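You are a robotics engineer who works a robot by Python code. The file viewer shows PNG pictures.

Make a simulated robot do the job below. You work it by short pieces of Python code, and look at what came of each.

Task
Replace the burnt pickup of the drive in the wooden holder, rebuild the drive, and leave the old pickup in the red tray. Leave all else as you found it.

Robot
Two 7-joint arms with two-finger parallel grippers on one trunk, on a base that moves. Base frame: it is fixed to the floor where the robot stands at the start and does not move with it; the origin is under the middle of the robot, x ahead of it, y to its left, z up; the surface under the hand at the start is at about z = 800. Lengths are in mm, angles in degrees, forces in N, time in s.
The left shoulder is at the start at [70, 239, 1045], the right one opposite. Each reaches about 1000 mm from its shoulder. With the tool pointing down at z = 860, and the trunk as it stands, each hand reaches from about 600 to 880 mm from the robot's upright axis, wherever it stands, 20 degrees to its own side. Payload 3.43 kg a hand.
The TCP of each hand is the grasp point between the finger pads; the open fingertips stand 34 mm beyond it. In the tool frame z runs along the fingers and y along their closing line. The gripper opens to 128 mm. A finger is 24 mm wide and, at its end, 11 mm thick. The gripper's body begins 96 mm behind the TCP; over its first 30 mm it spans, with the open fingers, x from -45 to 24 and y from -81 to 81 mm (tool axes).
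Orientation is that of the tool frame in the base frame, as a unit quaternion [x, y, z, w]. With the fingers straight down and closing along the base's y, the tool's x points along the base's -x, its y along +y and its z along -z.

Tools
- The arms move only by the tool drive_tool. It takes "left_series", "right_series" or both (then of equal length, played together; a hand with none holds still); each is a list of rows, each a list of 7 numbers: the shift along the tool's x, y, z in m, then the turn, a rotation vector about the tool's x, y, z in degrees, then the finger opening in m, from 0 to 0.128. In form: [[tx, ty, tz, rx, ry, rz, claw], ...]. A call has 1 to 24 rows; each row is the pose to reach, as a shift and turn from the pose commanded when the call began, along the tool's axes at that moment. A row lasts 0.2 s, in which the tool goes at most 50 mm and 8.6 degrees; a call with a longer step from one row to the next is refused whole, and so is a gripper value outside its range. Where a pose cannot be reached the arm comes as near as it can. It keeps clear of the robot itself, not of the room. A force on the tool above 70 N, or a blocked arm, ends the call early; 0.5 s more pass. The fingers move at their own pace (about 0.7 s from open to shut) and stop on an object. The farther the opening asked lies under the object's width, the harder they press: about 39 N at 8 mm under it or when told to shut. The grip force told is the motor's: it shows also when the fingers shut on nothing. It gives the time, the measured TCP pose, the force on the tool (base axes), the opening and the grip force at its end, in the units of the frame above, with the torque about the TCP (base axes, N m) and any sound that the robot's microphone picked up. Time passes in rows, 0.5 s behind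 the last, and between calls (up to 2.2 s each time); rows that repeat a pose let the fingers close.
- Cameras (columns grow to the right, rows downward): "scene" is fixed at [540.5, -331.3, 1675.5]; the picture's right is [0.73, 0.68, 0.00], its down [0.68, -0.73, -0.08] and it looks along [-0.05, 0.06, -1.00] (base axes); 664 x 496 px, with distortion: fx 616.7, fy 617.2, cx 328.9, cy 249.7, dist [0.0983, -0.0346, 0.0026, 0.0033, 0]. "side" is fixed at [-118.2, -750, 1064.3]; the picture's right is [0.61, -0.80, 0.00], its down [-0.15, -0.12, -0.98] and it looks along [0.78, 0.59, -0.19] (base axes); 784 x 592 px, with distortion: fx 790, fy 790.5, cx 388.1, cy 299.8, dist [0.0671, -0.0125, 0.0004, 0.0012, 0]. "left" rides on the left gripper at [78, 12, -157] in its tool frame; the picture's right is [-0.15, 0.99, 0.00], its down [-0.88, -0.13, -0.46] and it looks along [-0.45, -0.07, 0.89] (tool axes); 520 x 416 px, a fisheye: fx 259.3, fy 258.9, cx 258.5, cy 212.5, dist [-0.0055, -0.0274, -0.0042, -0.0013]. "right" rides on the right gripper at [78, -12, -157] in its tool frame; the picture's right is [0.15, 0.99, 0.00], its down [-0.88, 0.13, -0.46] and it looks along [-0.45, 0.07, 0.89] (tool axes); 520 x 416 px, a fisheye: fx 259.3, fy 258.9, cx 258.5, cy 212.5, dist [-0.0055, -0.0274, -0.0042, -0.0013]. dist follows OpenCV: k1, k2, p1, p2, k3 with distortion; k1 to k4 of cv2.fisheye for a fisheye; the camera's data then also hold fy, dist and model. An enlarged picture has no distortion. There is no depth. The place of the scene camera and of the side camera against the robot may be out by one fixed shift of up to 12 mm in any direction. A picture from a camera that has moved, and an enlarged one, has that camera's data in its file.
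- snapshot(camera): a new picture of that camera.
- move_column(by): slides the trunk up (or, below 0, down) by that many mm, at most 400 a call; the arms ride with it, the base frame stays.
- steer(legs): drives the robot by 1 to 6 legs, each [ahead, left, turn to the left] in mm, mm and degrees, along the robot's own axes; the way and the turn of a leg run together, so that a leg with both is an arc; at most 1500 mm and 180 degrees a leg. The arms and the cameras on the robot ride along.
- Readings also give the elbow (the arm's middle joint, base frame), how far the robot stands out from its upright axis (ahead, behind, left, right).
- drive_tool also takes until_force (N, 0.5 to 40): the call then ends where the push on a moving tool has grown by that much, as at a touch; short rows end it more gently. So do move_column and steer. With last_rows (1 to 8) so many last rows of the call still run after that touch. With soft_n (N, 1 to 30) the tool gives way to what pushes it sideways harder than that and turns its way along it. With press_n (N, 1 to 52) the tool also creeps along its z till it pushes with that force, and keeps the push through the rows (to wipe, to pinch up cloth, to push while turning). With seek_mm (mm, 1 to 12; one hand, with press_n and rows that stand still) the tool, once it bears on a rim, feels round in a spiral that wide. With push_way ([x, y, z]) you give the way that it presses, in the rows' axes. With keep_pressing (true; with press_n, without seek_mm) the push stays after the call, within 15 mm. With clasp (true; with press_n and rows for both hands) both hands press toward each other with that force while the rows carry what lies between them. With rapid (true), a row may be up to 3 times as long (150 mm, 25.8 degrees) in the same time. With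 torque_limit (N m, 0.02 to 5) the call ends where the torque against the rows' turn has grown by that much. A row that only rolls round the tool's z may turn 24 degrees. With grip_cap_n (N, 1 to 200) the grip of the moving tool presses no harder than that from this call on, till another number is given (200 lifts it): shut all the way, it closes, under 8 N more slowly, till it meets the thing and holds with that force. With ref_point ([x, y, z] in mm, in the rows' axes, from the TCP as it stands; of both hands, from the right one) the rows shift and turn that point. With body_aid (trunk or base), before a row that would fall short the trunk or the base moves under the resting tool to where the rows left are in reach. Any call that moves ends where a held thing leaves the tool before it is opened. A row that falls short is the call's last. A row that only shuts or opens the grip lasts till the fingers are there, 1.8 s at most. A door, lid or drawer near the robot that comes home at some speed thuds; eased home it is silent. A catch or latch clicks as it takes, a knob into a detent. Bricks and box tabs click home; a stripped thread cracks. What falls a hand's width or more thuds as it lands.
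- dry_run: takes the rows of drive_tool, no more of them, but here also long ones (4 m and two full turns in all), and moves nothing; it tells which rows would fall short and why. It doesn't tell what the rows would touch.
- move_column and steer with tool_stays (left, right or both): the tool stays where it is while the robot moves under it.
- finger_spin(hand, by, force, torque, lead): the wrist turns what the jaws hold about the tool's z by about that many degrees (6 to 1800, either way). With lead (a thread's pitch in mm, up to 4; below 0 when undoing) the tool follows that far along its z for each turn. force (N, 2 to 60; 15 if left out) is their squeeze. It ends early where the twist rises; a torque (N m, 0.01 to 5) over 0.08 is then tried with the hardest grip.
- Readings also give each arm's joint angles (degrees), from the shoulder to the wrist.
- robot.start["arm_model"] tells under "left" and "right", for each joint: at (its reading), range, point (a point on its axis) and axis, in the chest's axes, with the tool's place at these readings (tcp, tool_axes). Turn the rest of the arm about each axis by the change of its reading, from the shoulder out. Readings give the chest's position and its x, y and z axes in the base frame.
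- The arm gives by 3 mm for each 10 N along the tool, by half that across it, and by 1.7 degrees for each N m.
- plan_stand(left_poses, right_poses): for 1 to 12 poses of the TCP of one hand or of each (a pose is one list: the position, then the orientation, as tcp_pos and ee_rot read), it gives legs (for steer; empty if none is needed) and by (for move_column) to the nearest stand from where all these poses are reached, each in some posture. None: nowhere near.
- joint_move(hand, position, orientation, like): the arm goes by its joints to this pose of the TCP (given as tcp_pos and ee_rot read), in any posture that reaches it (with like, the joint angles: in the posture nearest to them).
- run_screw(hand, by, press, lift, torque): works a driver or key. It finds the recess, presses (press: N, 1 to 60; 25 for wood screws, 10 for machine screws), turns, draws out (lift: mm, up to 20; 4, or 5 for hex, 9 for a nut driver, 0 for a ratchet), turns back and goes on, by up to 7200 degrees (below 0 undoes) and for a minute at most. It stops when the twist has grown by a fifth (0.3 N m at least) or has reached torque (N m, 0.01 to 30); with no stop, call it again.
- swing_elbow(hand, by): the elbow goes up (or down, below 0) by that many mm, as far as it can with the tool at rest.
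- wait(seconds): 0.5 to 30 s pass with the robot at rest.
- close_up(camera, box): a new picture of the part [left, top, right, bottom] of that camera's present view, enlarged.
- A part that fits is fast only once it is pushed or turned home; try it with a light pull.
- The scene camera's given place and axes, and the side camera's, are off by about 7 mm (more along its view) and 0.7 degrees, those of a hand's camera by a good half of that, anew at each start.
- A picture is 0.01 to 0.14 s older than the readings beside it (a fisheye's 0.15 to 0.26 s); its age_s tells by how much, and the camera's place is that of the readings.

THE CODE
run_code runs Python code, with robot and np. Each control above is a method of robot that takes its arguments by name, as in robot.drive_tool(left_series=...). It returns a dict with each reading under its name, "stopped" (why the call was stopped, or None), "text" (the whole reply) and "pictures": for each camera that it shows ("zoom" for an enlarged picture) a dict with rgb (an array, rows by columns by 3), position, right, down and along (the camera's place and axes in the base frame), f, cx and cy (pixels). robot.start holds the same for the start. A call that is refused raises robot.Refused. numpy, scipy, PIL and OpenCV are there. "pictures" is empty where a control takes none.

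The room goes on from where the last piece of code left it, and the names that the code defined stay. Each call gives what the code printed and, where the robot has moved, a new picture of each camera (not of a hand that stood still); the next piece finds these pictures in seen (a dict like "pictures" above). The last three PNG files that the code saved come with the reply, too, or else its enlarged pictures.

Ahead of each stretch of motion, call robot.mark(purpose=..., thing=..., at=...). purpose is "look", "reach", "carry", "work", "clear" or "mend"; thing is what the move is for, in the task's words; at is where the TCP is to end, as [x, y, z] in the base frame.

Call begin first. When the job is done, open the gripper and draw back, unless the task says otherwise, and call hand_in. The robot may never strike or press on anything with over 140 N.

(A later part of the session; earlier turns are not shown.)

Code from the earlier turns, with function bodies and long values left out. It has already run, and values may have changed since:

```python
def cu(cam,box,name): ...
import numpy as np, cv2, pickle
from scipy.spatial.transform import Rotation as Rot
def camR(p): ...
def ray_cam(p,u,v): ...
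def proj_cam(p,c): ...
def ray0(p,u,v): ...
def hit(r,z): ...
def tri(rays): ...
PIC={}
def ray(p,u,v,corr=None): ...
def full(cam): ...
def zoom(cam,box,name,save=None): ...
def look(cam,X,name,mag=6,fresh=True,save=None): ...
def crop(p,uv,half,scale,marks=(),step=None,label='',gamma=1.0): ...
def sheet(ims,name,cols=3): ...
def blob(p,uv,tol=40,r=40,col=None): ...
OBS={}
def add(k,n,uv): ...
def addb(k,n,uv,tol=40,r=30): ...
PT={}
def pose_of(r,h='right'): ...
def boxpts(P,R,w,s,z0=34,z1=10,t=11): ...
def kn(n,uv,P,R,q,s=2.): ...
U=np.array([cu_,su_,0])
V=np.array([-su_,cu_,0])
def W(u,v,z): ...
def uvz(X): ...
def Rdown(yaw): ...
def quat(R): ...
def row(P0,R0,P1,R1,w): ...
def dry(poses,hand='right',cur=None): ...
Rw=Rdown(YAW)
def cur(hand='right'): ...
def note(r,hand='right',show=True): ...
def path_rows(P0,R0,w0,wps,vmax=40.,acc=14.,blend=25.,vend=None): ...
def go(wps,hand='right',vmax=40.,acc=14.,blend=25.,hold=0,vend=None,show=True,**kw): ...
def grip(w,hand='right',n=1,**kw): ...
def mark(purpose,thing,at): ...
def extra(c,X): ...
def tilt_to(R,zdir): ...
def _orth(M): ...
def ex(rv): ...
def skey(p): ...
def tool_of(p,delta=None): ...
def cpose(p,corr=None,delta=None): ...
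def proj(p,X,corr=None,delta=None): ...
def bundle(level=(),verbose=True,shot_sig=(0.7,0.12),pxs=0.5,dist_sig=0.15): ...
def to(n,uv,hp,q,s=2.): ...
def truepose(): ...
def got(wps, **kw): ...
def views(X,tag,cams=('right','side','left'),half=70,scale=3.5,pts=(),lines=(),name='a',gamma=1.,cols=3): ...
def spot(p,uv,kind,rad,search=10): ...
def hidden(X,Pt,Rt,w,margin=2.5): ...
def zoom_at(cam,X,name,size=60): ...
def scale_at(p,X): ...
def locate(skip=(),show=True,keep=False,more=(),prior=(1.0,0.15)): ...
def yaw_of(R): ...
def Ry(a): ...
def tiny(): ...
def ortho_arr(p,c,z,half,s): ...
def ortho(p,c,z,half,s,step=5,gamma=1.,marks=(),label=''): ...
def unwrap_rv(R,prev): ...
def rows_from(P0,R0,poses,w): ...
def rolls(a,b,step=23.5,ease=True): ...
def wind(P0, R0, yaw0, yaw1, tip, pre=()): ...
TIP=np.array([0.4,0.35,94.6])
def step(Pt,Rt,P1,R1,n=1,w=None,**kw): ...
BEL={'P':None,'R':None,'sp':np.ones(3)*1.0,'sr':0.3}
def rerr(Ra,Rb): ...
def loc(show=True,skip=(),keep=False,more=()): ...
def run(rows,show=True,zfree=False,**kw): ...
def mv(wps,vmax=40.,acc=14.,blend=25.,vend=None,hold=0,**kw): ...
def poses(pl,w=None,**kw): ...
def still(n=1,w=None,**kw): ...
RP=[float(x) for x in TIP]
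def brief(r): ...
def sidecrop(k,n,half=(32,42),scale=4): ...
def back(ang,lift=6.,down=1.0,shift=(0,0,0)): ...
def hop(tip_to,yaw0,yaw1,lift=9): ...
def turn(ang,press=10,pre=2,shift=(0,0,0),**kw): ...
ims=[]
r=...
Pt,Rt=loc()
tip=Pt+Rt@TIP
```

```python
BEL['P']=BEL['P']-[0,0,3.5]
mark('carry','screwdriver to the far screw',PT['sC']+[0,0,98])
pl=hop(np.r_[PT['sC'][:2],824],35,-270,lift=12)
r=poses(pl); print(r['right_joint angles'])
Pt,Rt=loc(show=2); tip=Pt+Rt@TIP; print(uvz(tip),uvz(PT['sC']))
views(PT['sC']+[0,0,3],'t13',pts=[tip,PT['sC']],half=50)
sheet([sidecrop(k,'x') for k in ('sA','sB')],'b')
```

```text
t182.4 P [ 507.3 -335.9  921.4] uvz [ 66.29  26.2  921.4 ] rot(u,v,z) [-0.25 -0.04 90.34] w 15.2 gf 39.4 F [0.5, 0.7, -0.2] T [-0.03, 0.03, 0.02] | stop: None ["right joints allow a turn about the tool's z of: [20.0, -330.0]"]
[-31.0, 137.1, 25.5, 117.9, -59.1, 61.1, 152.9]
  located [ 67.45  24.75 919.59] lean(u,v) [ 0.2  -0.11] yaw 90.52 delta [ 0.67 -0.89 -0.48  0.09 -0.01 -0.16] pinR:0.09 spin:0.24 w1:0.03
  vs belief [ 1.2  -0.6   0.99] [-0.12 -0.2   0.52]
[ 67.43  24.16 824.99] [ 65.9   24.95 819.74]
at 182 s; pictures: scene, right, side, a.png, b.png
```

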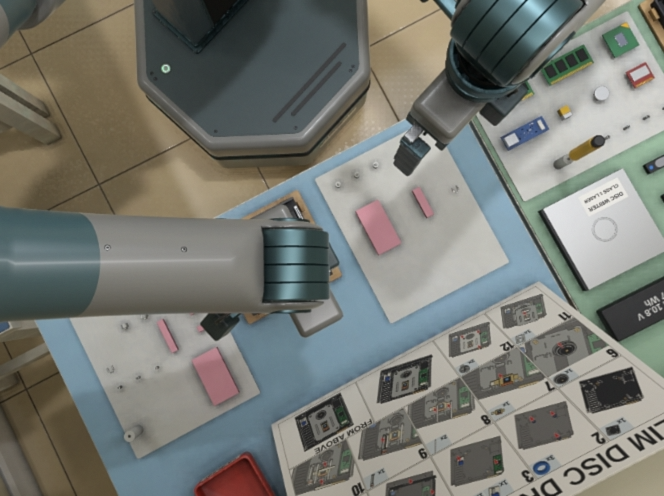

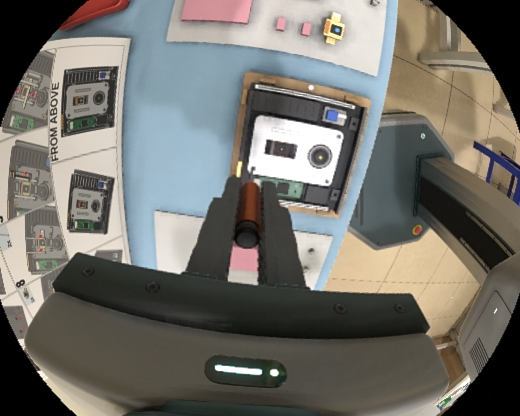

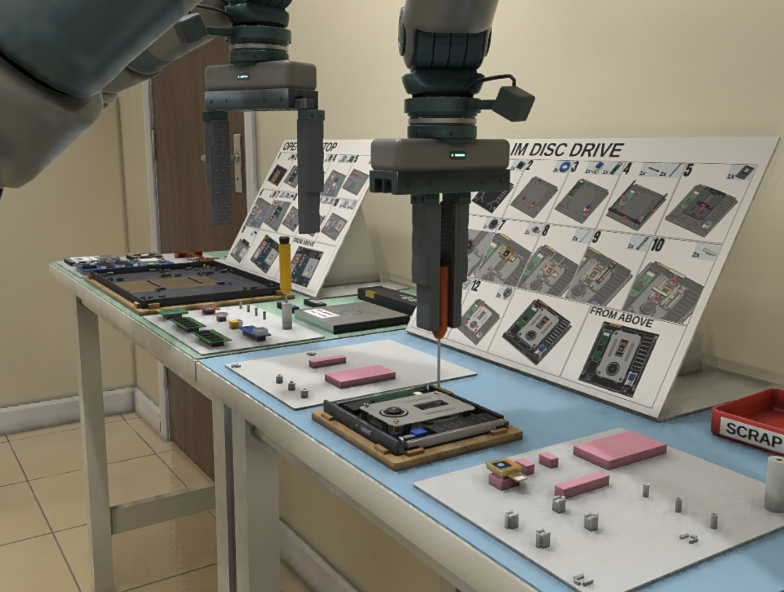

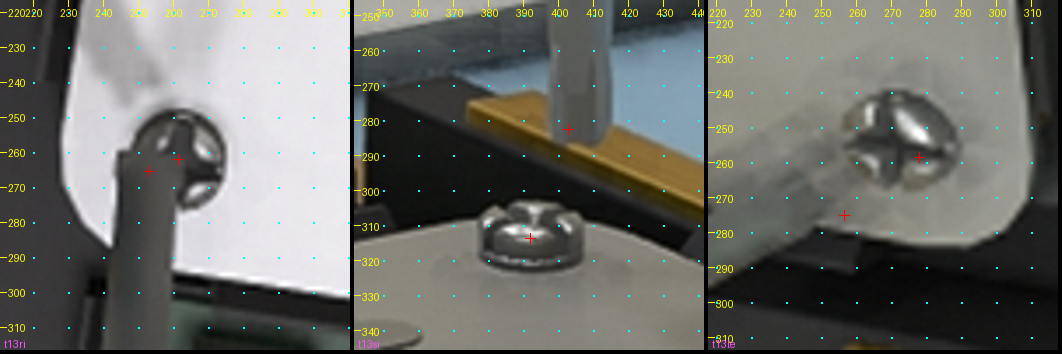

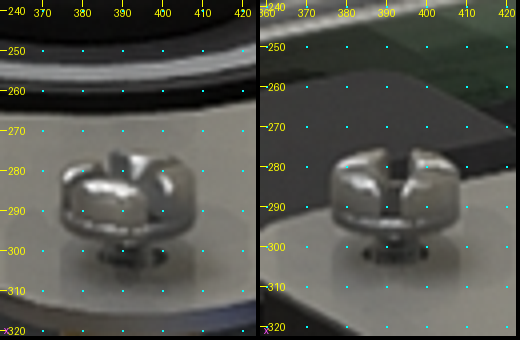

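```python
X,e=tri([ray('t13si',406,285.5),ray('t13ri',253,261.0)]); print(uvz(X),e,Rt.T@(X-Pt))
o,d=ray('t13si',406,285.5)
for z in (94,94.6,95.2): 
    # tip on the side ray at the tool y that the hand camera gives
    pass
TIP=np.array([1.0,0.3,95.0]); RP=[float(x) for x in TIP]
BEL['P']=X-Rt@TIP
r=poses([(np.r_[PT['sC'][:2],822.3]-Ry(90.3)@TIP,Ry(90.3))])
Pt,Rt=loc(); tip=Pt+Rt@TIP; print(uvz(tip),uvz(PT['sC']))
views(PT['sC']+[0,0,3],'t14',pts=[tip,PT['sC']],half=40)
```

```text
[ 67.56  23.47 824.62] [0.008835831360812594, 0.008835831360827762] [ 1.09  0.23 94.96]
t183.1 P [ 507.4 -335.4  918.4] uvz [ 66.21  26.71 918.4 ] rot(u,v,z) [ 0.    0.   89.77] w 15.2 gf 39.0 F [-1.0, 0.5, -0.4] T [0.01, -0.04, 0.04] | stop: None ["right joints allow a turn about the tool's z of: [20.0, -330.0]"]
  located [ 66.25  26.11 917.26] lean(u,v) [ 0.04 -0.01] yaw 90.04 delta [ 1.47 -0.74 -1.92 -0.   -0.18 -0.13] pinR:0.02 spin:0.22 w1:0.04
  vs belief [ 0.06  0.16 -0.04] [-0.01 -0.04 -0.26]
[ 66.01  25.1  822.26] [ 65.9   24.95 819.74]
at 183 s; pictures: scene, right, side, a.png
```

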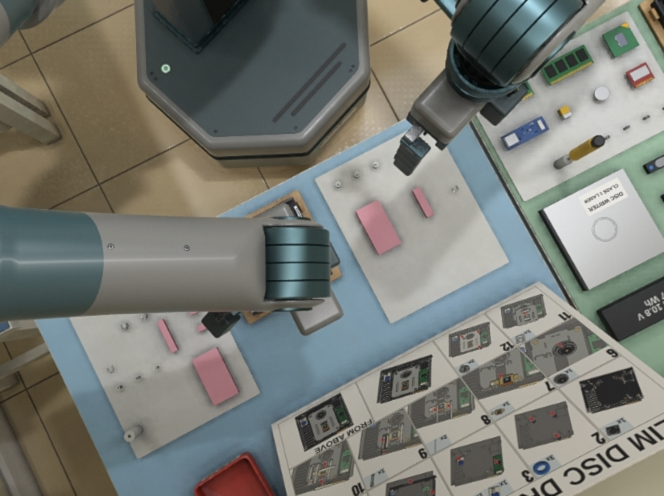

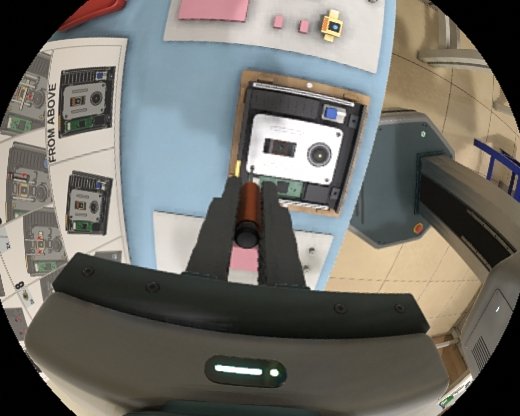

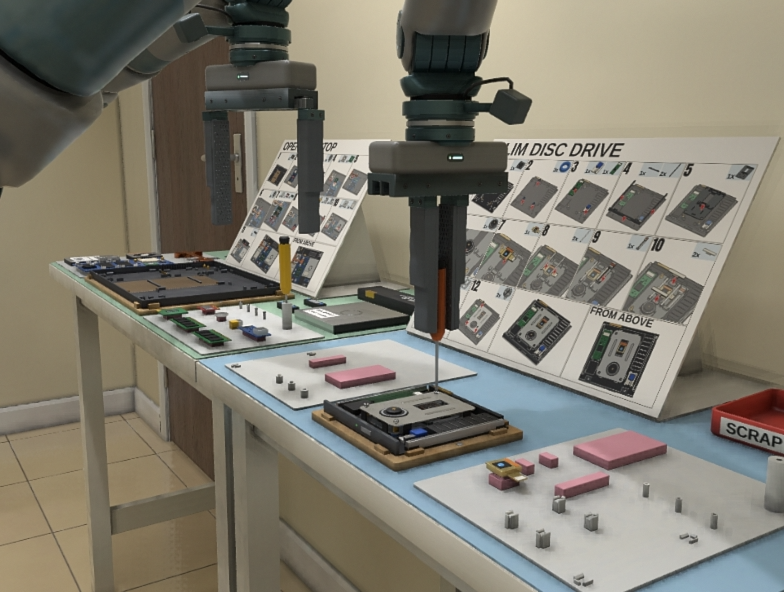

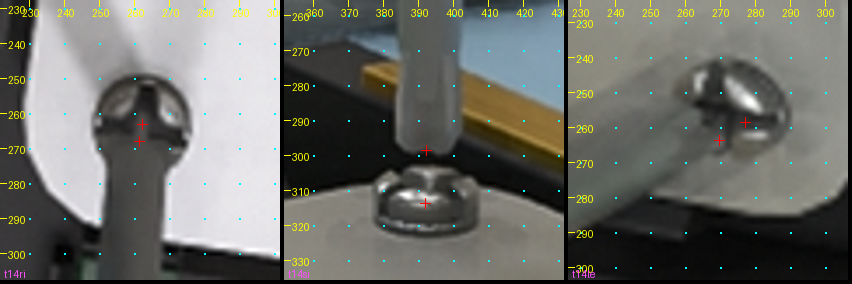

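```python
def recentre(k,yaw,ztip):
    BEL.update(P=np.r_[PT[k][:2],ztip]-Ry(yaw)@TIP,R=Ry(yaw),sp=np.array([1.,1.,1.2]),sr=0.3)
    Pt,Rt=loc(show=False); d=PT[k]-(Pt+Rt@TIP); d[2]=0
    print('   tip off',-np.array([d@U,d@V]),'z %.1f yaw %.1f'%((Pt+Rt@TIP)[2],yaw_of(Rt)))
    return d if np.linalg.norm(d)<2.5 else d*0
mark('work','far screw of the cover',PT['sC']+[0,0,95])
ims=[sidecrop('sC','t')]
r=turn(-305,pre=2); print('turn',brief(r)); ims.append(sidecrop('sC','t'))
for i in range(4):
    r=back(275,lift=5.7); print('back',brief(r)); ims.append(sidecrop('sC','b%d'%i))
    d=recentre('sC',-240,823.)
    r=turn(-275,shift=d*0.8); print('turn',brief(r)); ims.append(sidecrop('sC','t%d'%i))
    if r['stopped']: break
sheet(ims,'a',5)
```

```text
turn t188 z915.4 F[0.4, -0.6, 8.1] T[0.01, -0.03, -0.01]  []
back t192 z917.8 F[0.0, 0.0, -0.7] T[-0.01, 0.02, 0.01]  []
   tip off [ 1.62 -0.75] z 822.3 yaw 120.2
turn t196 z914.3 F[0.2, -1.7, 7.7] T[-0.23, -0.05, -0.02]  []
back t200 z917.2 F[-0.7, 0.1, -0.2] T[-0.01, -0.02, -0.03]  []
   tip off [-1.06  0.56] z 821.2 yaw 120.2
turn t204 z915.9 F[1.1, -2.0, 9.8] T[-0.21, 0.0, 0.0]  []
back t208 z917.6 F[-0.4, 0.2, 0.0] T[0.02, 0.01, 0.01]  []
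   tip off [0.16 0.69] z 821.7 yaw 120.2
turn t213 z917.5 F[-0.6, -1.3, 8.6] T[-0.14, 0.05, 0.0]  []
back t216 z918.1 F[0.4, -1.3, 0.9] T[-0.01, 0.02, -0.02]  []
   tip off [0.24 0.22] z 821.6 yaw 120.2
turn t221 z917.8 F[-1.7, -0.1, 10.4] T[-0.07, 0.07, 0.01]  []
at 221 s; pictures: scene, right, side, a.png
```

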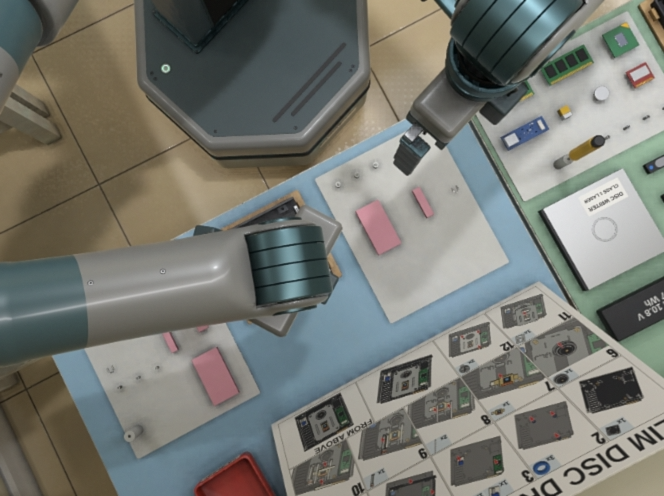

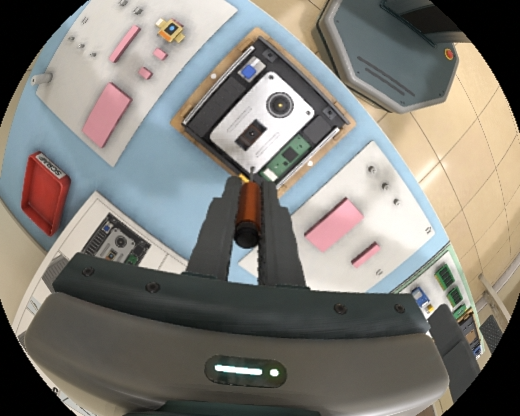

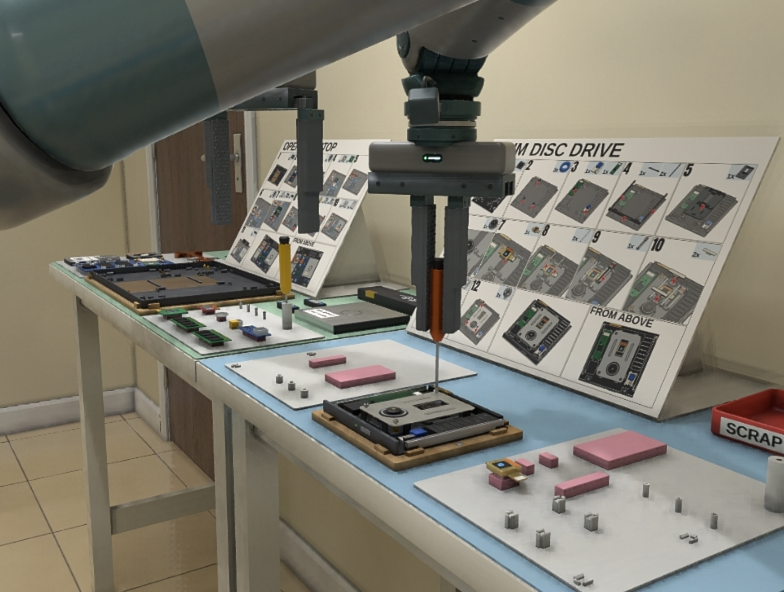

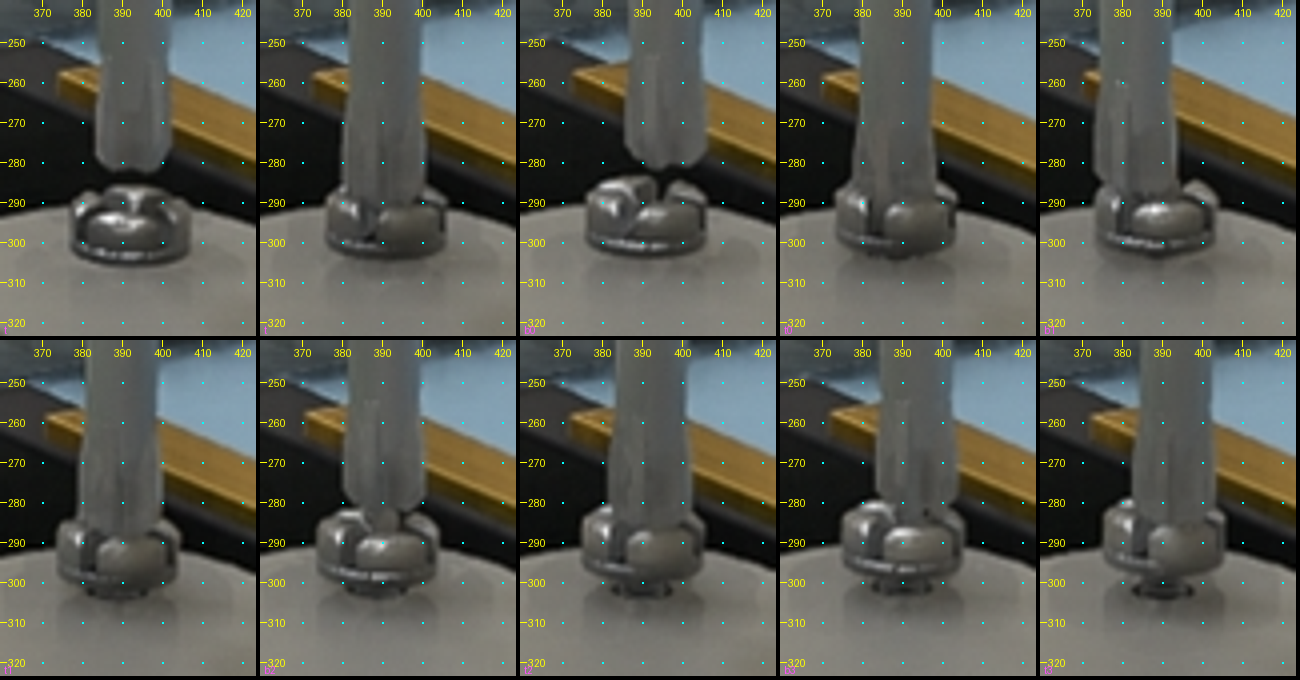

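```python
ims=[]
r=back(275,lift=7); print('back',brief(r)); ims.append(sidecrop('sC','b0'))
d=recentre('sC',-240,823.5)
r=turn(-275,press=7,shift=d*0.6); print('turn',brief(r)); ims.append(sidecrop('sC','t0'))
BEL.update(P=np.r_[PT['sC'][:2],821.8]-Ry(35)@TIP,R=Ry(35.),sp=np.array([.7,.7,.7]),sr=0.4)
Pt,Rt=loc(keep=True); print(uvz(Pt+Rt@TIP))
sheet(ims,'a',5)
```

```text
back t224 z919.5 F[-0.3, 0.5, -0.5] T[-0.02, 0.0, 0.02]  []
   tip off [ 0.05 -0.63] z 823.7 yaw 120.3
turn t229 z916.6 F[-1.2, -0.6, 4.4] T[-0.04, 0.13, 0.01]  []
  located [ 66.5   24.98 916.95] lean(u,v) [ 0.1  -0.14] yaw 34.45 delta [ 0.71 -0.04 -0.16 -0.12 -0.11  0.48] pinR:0.04 pinL:0.35 spin:0.31 w1:0.08 w2:0.10 w3:0.04
  vs belief [-0.39 -0.3   0.15] [-0.14 -0.1  -0.55]
[ 65.67  24.43 821.95]
at 229 s; pictures: scene, side, a.png
```

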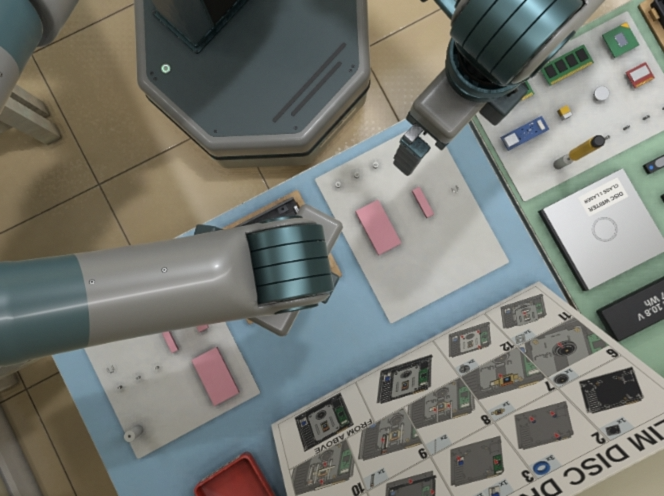

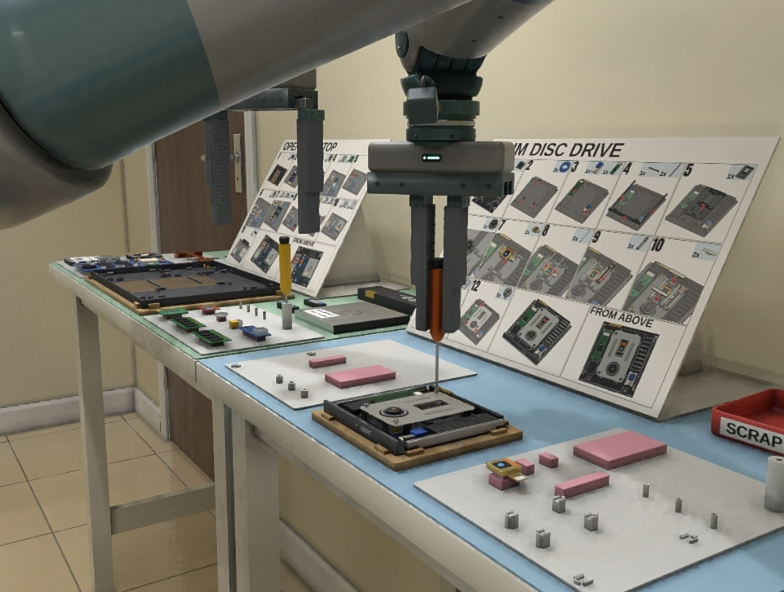

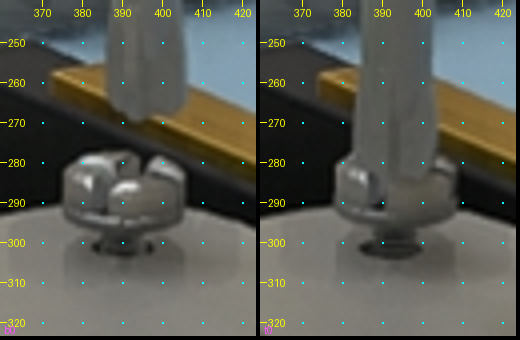

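```python
ims=[]
r=back(275,lift=6); print('back',brief(r)); ims.append(sidecrop('sC','b0'))
d=recentre('sC',-240,824)
r=turn(-275,press=8,shift=d*0.6); print('turn',brief(r)); ims.append(sidecrop('sC','t0'))
ims+=[sidecrop('sA','x'),sidecrop('sB','y')]
sheet(ims,'a',5)
```

```text
back t233 z921.1 F[0.3, -0.3, 0.0] T[0.01, 0.03, -0.01]  []
   tip off [ 2.58 -1.41] z 824.5 yaw 120.5
turn t237 z917.3 F[-1.2, -1.0, 9.1] T[-0.06, 0.12, 0.01]  []
at 237 s; pictures: scene, side, a.png
```

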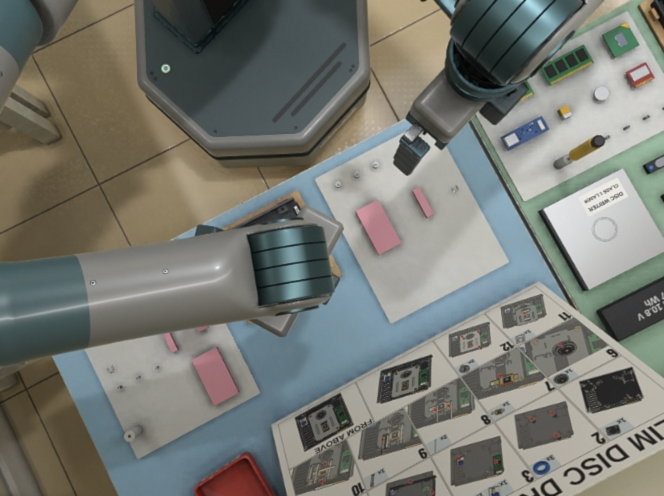

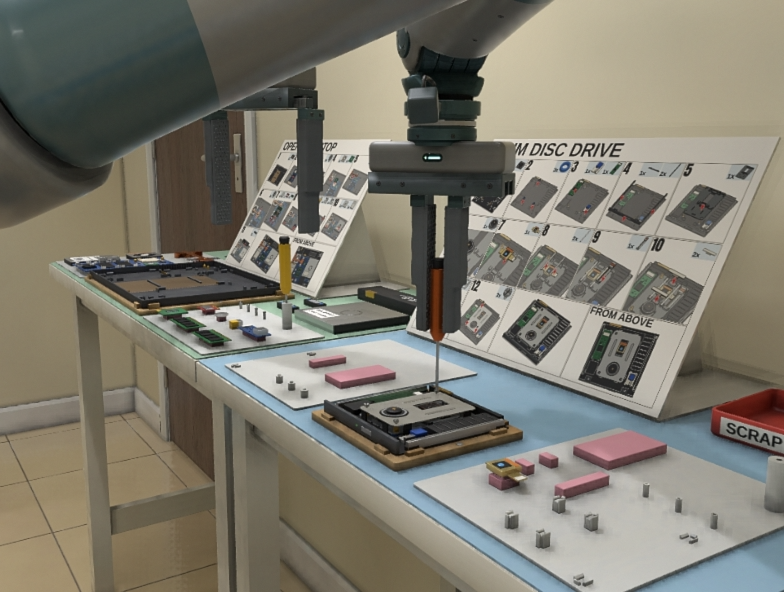

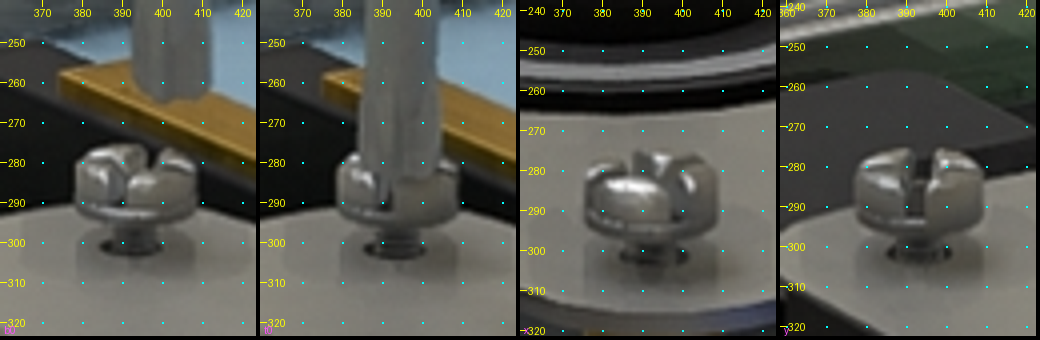

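```python
BEL.update(P=np.r_[PT['sC'][:2],821.8]-Ry(35)@TIP,R=Ry(34.6),sp=np.array([.7,.7,.7]),sr=0.3)
Pt,Rt=loc(); BEL['P']=BEL['P']-[0,0,3.]
mark('carry','screwdriver to the near left screw',PT['sB']+[0,0,99])
pl=hop(np.r_[PT['sB'][:2],825.5],34.6,-211,lift=12)
r=poses(pl)
Pt,Rt=loc(); tip=Pt+Rt@TIP; print(uvz(tip),uvz(PT['sB']))
views(PT['sB']+[0,0,3],'t15',pts=[tip,PT['sB']],half=40)
```

```text
located [ 66.89  25.01 916.96] lean(u,v) [-0.05 -0.11] yaw 32.35 delta [ 1.37 -0.33 -0.88  0.02 -0.13  2.47] pinR:0.08 pinL:0.53 spin:0.38 w1:0.13 w2:0.08 w3:0.04
  vs belief [ 0.   -0.26  0.16] [-0.11  0.05 -2.25]
t241.1 P [ 429.5 -311.6  920.6] uvz [-15.12  22.24 920.6 ] rot(u,v,z) [ -0.31  -0.05 151.87] w 15.2 gf 39.2 F [-0.6, 0.1, 0.0] T [-0.01, 0.0, -0.02] | stop: None ["right joints allow a turn about the tool's z of: [80.0, -280.0]"]
  located [-14.05  21.78 919.82] lean(u,v) [0.27 0.05] yaw 151.90 delta [ 1.14  0.07 -0.25 -0.06  0.    0.03] pinR:0.17 pinL:0.44 spin:0.43 w1:0.19 w2:0.13 w3:0.06
  vs belief [ 0.65 -3.95 -0.68] [ 0.04 -0.27  2.9 ]
[-12.86  21.13 824.83] [-14.    24.96 819.79]
at 241 s; pictures: scene, right, side, a.png
```

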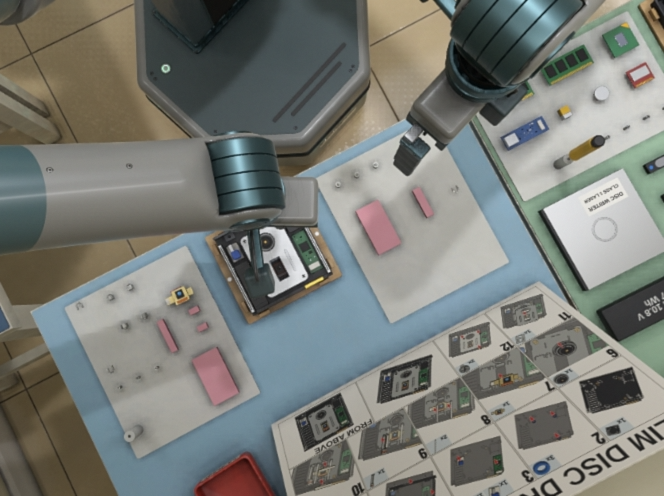

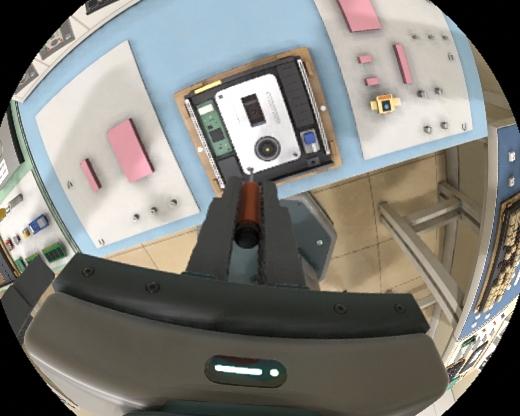

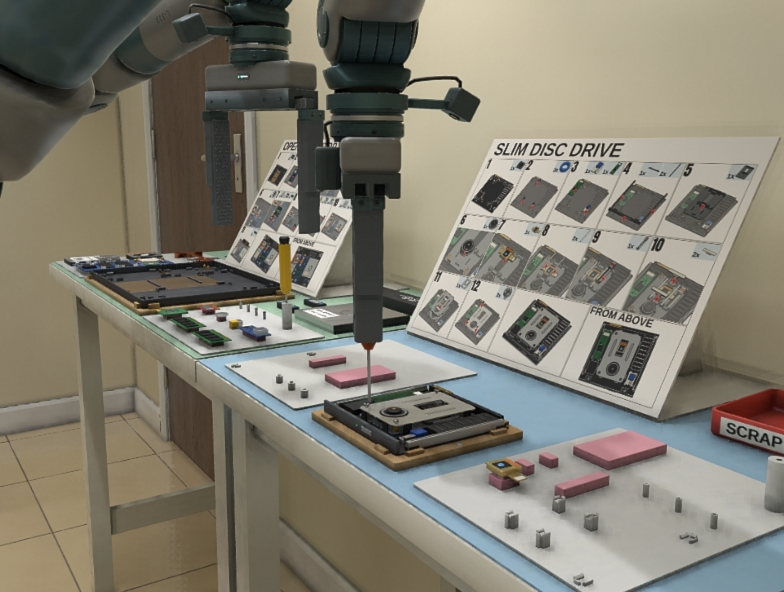

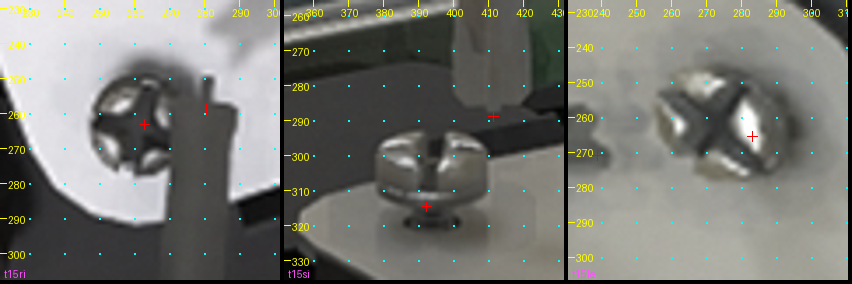

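```python
X,e=tri([ray('t15ri',260.3,262.3),ray('t15si',393.5,304.3)]); print(uvz(X),e)
mark('work','near left screw of the cover',X+[0,0,95])
r=poses([(np.r_[X[:2],824.3]-Ry(149)@TIP,Ry(149))]*2)
ims=[sidecrop('sB','x')]
r=turn(-248,press=8); print(brief(r)); ims.append(sidecrop('sB','y'))
sheet(ims,'a')
```

```text
[-13.44  25.24 821.21] [0.1294345282422798, 0.129434528242371]
t242.0 P [ 431.  -307.8  919.3] uvz [-15.02  26.33 919.3 ] rot(u,v,z) [ -0.28  -0.21 148.95] w 15.2 gf 38.7 F [0.5, 0.3, -0.6] T [-0.01, 0.03, 0.02] | stop: None ["right joints allow a turn about the tool's z of: [70.0, -290.0]"]
t246 z917.3 F[-2.4, -0.9, 9.9] T[-0.07, 0.16, -0.01]  []
at 246 s; pictures: scene, right, side, a.png
```

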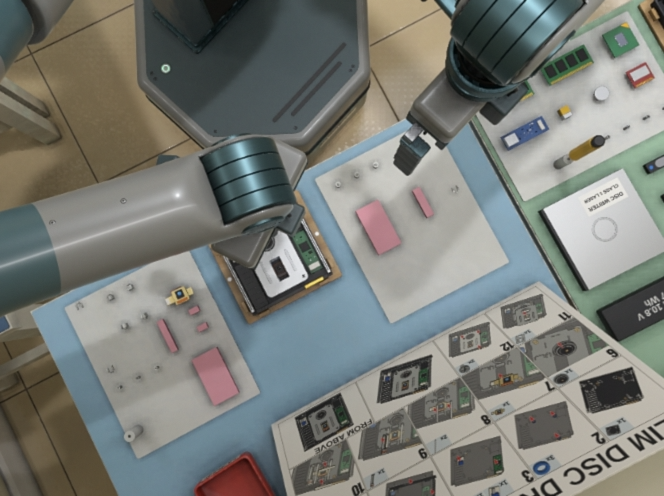

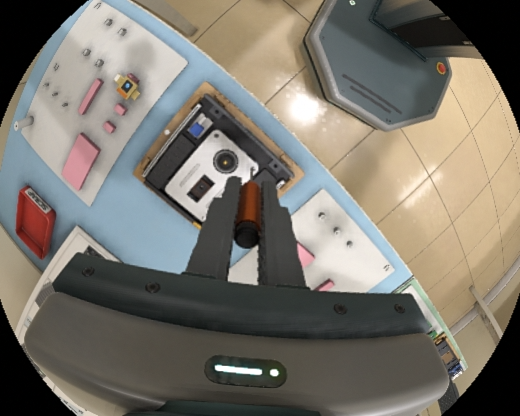

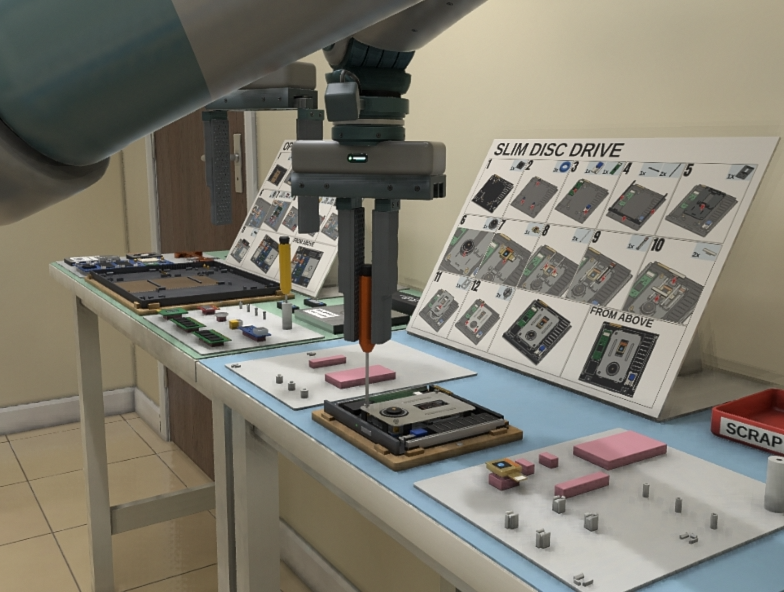

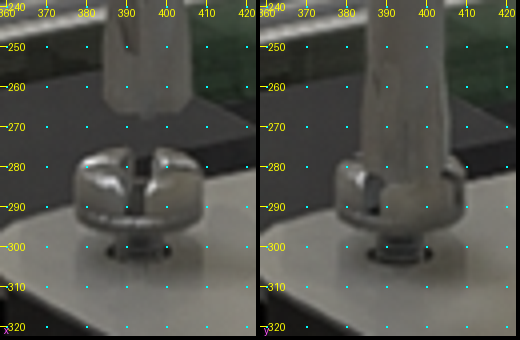

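```python
BEL.update(P=np.r_[X[:2],819.0]-Ry(37)@TIP,R=Ry(37),sp=np.array([1,1,1.]),sr=0.3)
H=PT['hole']; tg=np.r_[H[:2],846.]-Rw@TIP
mark('carry','screwdriver to its stand',np.r_[H[:2],897])
r=mv([(BEL['P']+[0,0,42],None,0),(tg+[0,0,18],Ry(0),0),(tg,Ry(0),0)],blend=[22,25],hold=1)
Pt,Rt=loc(keep=True); tip=Pt+Rt@TIP; print(uvz(tip),uvz(H))
views(H+[0,0,3],'t16',cams=('right','side','scene'),pts=[tip,H],half=50)
```

```text
t249.3 P [ 478.8 -644.2  942.6] uvz [ 145.63 -273.07  942.6 ] rot(u,v,z) [ 0.23  0.04 -0.02] w 15.2 gf 38.4 F [0.2, 0.2, -0.8] T [-0.03, 0.02, 0.0] | stop: None ["right joints allow a turn about the tool's z of: [320.0, -20.0]"]
  located [ 145.   -273.41  943.16] lean(u,v) [-0.25  0.42] yaw -0.04 delta [-0.23 -2.22 -1.32 -0.21  0.1   0.01] pinR:0.37 p1:0.09 p2:0.10 p3:0.17 hole:0.34 w2:0.18 w3:0.04
  vs belief [-2.54 -1.41  2.16] [ 0.42  0.25 -0.03]
[ 143.59 -272.4   848.17] [ 146.54 -271.7   838.97]
at 249 s; pictures: scene, right, side, a.png
```

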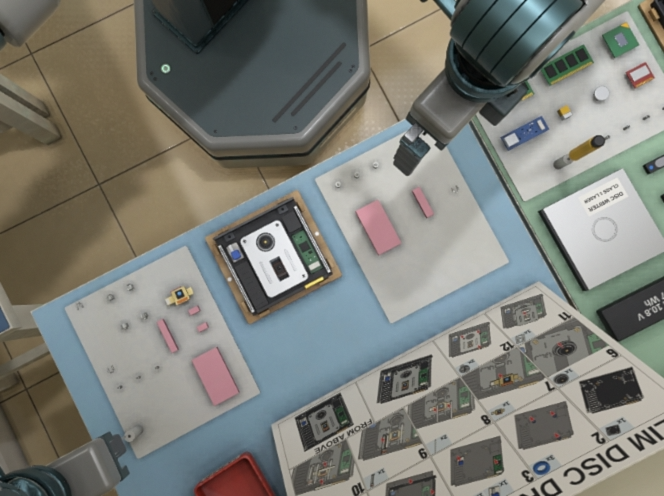

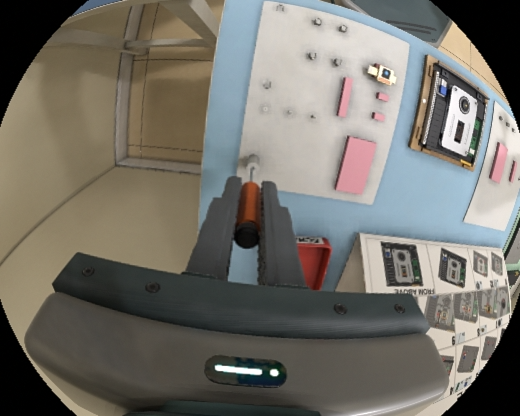

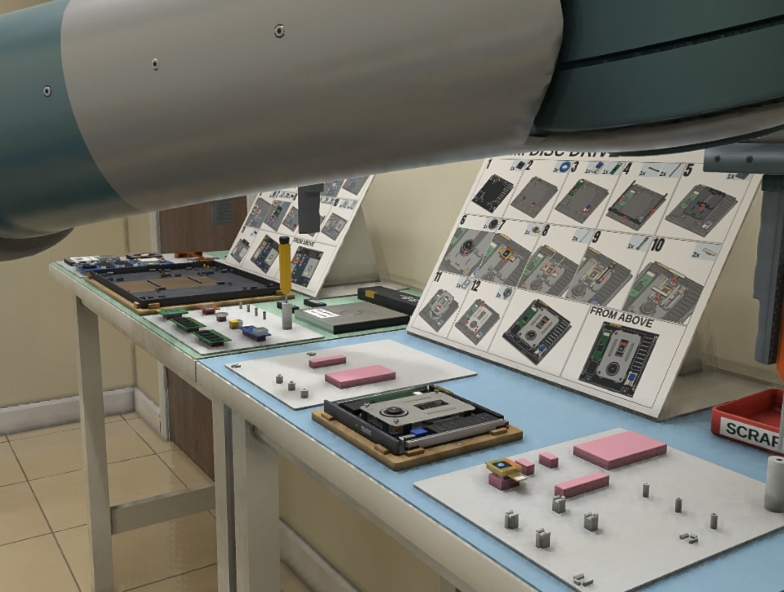

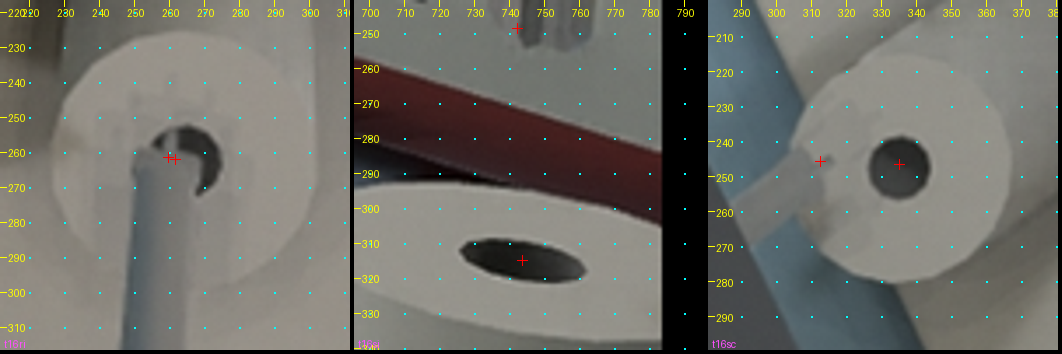

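```python
def boost(n,uv,half,scale,**kw):
    p=dict(PIC[n]); a=p['rgb'].astype(float); x0,y0=int(uv[0]),int(uv[1]); hw,hh=(half,half) if np.isscalar(half) else half
    sub=a[max(y0-hh,0):y0+hh,max(x0-hw,0):x0+hw]; lo,hi=np.percentile(sub,[1,99.5])
    p['rgb']=(np.clip((a-lo)/(hi-lo),0,1)**kw.pop('gamma',1.)*255).astype(np.uint8)
    return crop(p,uv,half,scale,label=n,**kw)
sheet([boost('t16ri',(260,264),25,7),boost('t16si',(750,235),25,7),boost('t16sc',(305,255),25,7)],'a')
```

```text
at 249 s; pictures: a.png
```

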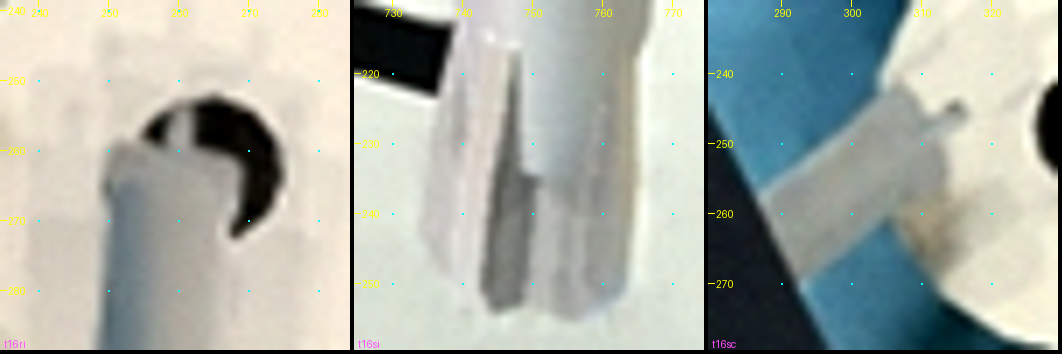

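```python
X,e=tri([ray('t16si',748.7,251.5),ray('t16sc',310.3,248.7)]); print(uvz(X),e)
X2,e=tri([ray('t16si',748.7,251.5),ray('t16sc',310.3,248.7),ray('t16ri',259.6,261)]); print(uvz(X2),e)
OBS['hole']={k:v for k,v in OBS['hole'].items() if k in('s0h','d0g')}
add('hole','t16si',(743.8,314.7)); add('hole','t16sc',(335.2,247.3))
Hh,e=tri([ray('t16si',743.8,314.7),ray('t16sc',335.2,247.3)]); print(uvz(Hh),e)
Rb=Rot.from_rotvec(np.radians(rerr(Rt,Ry(0))*0.4)).as_matrix()@Ry(0)
BEL.update(P=X-Rb@TIP,R=Rb)
r=poses([(np.r_[Hh[:2],844]-Ry(0)@TIP,Ry(0)),(np.r_[Hh[:2],841]-Ry(0)@TIP,Ry(0)),(np.r_[Hh[:2],841]-Ry(0)@TIP,Ry(0))])
tip=BEL['P']+BEL['R']@TIP
views(H+[0,0,2],'t17',cams=('right','side','scene'),pts=[tip,H],half=30,scale=6)
```

```text
[ 143.89 -273.13  848.01] [0.07165132964933202, 0.07165132964940199]
[ 143.79 -272.87  848.03] [0.21553242941141837, 0.32049186226822024, 0.5099761806900382]
[ 146.66 -271.71  838.98] [0.042434036498745664, 0.04243403649881837]
t250.1 P [ 481.5 -643.1  934.4] uvz [ 147.79 -271.11  934.4 ] rot(u,v,z) [ 0.11  0.02 -0.02] w 15.2 gf 39.0 F [0.2, -0.1, -0.3] T [0.0, 0.01, -0.04] | stop: None ["right joints allow a turn about the tool's z of: [320.0, -20.0]"]
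at 250 s; pictures: scene, right, side, a.png
```

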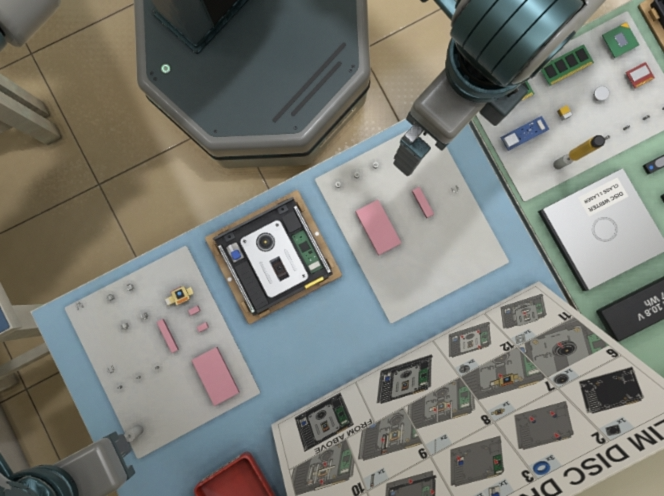

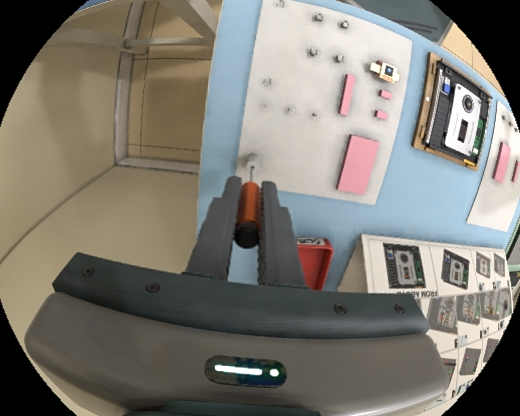

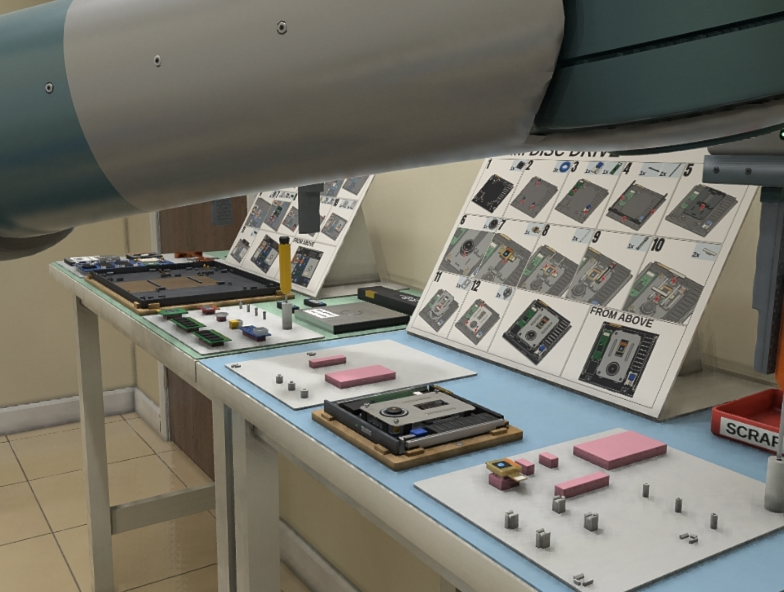

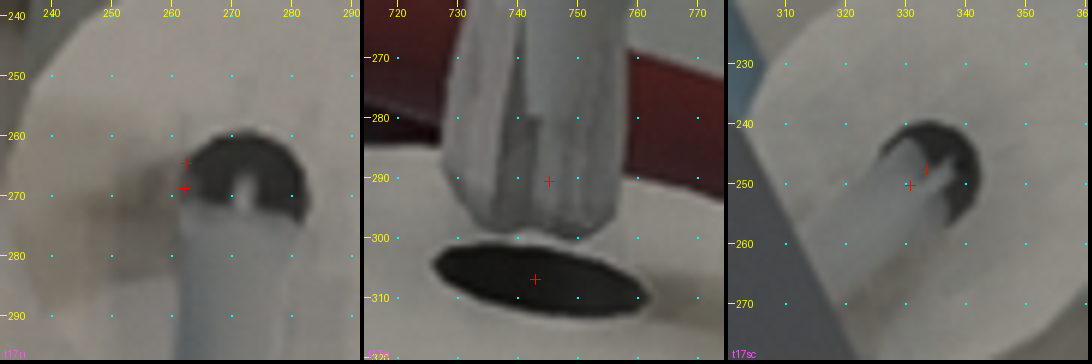

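```python
BEL['P']=BEL['P']-[0,0,0.8]
P0=BEL['P']+0.15*U
pl=[(P0-[0,0,d],Ry(0)) for d in (1.5,3,5,9,14,19,24,29,33,36,38,39,40)]
r=poses(pl,until_force=4)
tiny()
```

```text
t253.1 P [ 481.7 -642.9  897.2] uvz [ 147.91 -270.86  897.2 ] rot(u,v,z) [ 0.    0.   -0.15] w 15.2 gf 38.9 F [-2.5, -0.1, 1.8] T [0.01, 0.12, 0.02] | stop: stopped in row 13 (right hand): the force on the tool changed by as much as was asked; the commanded pose now lies on the row's line, as far along as the tool got ["right joints allow a turn about the tool's z of: [320.0, -20.0]", "stopped in row 13 (right hand): the force on the tool changed by as much as was asked; the commanded pose now lies on the row's line, as far along as the tool got"]
at 253 s; pictures: scene, right, side, t.png
```

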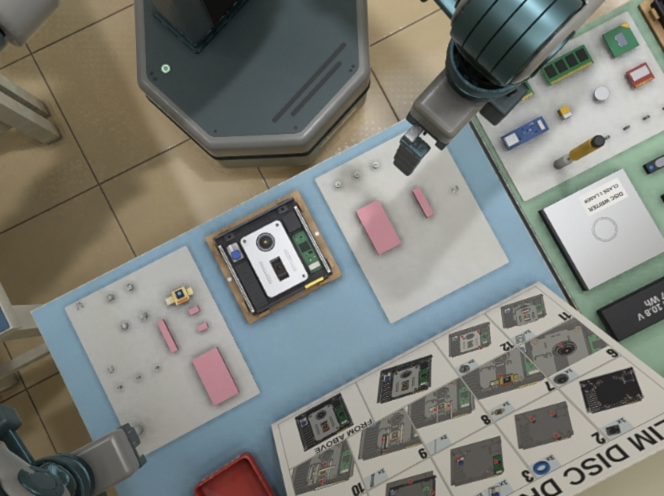

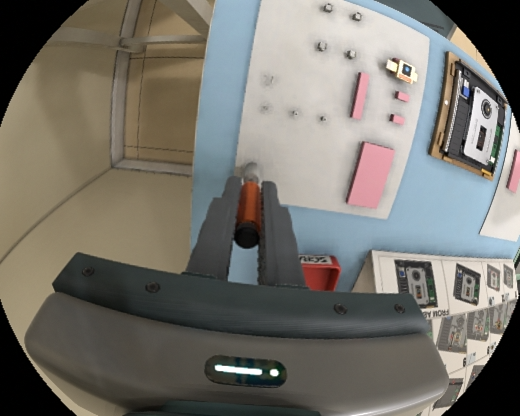

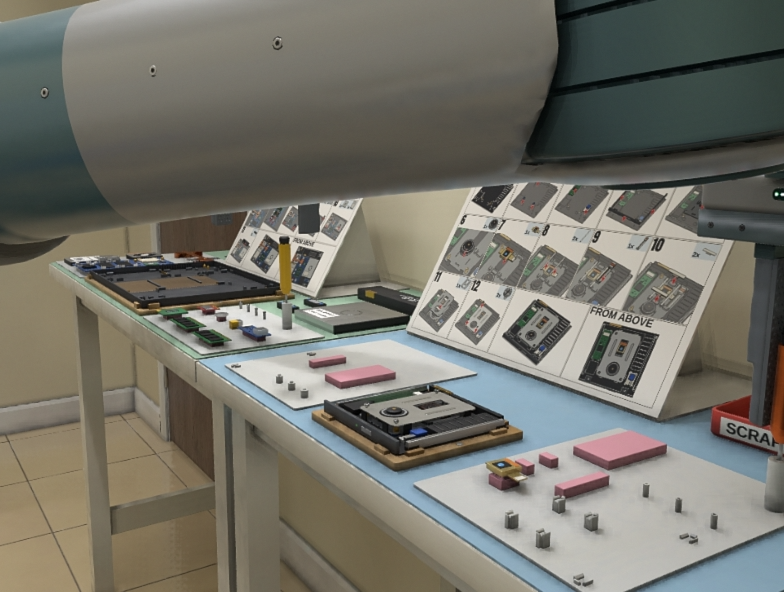

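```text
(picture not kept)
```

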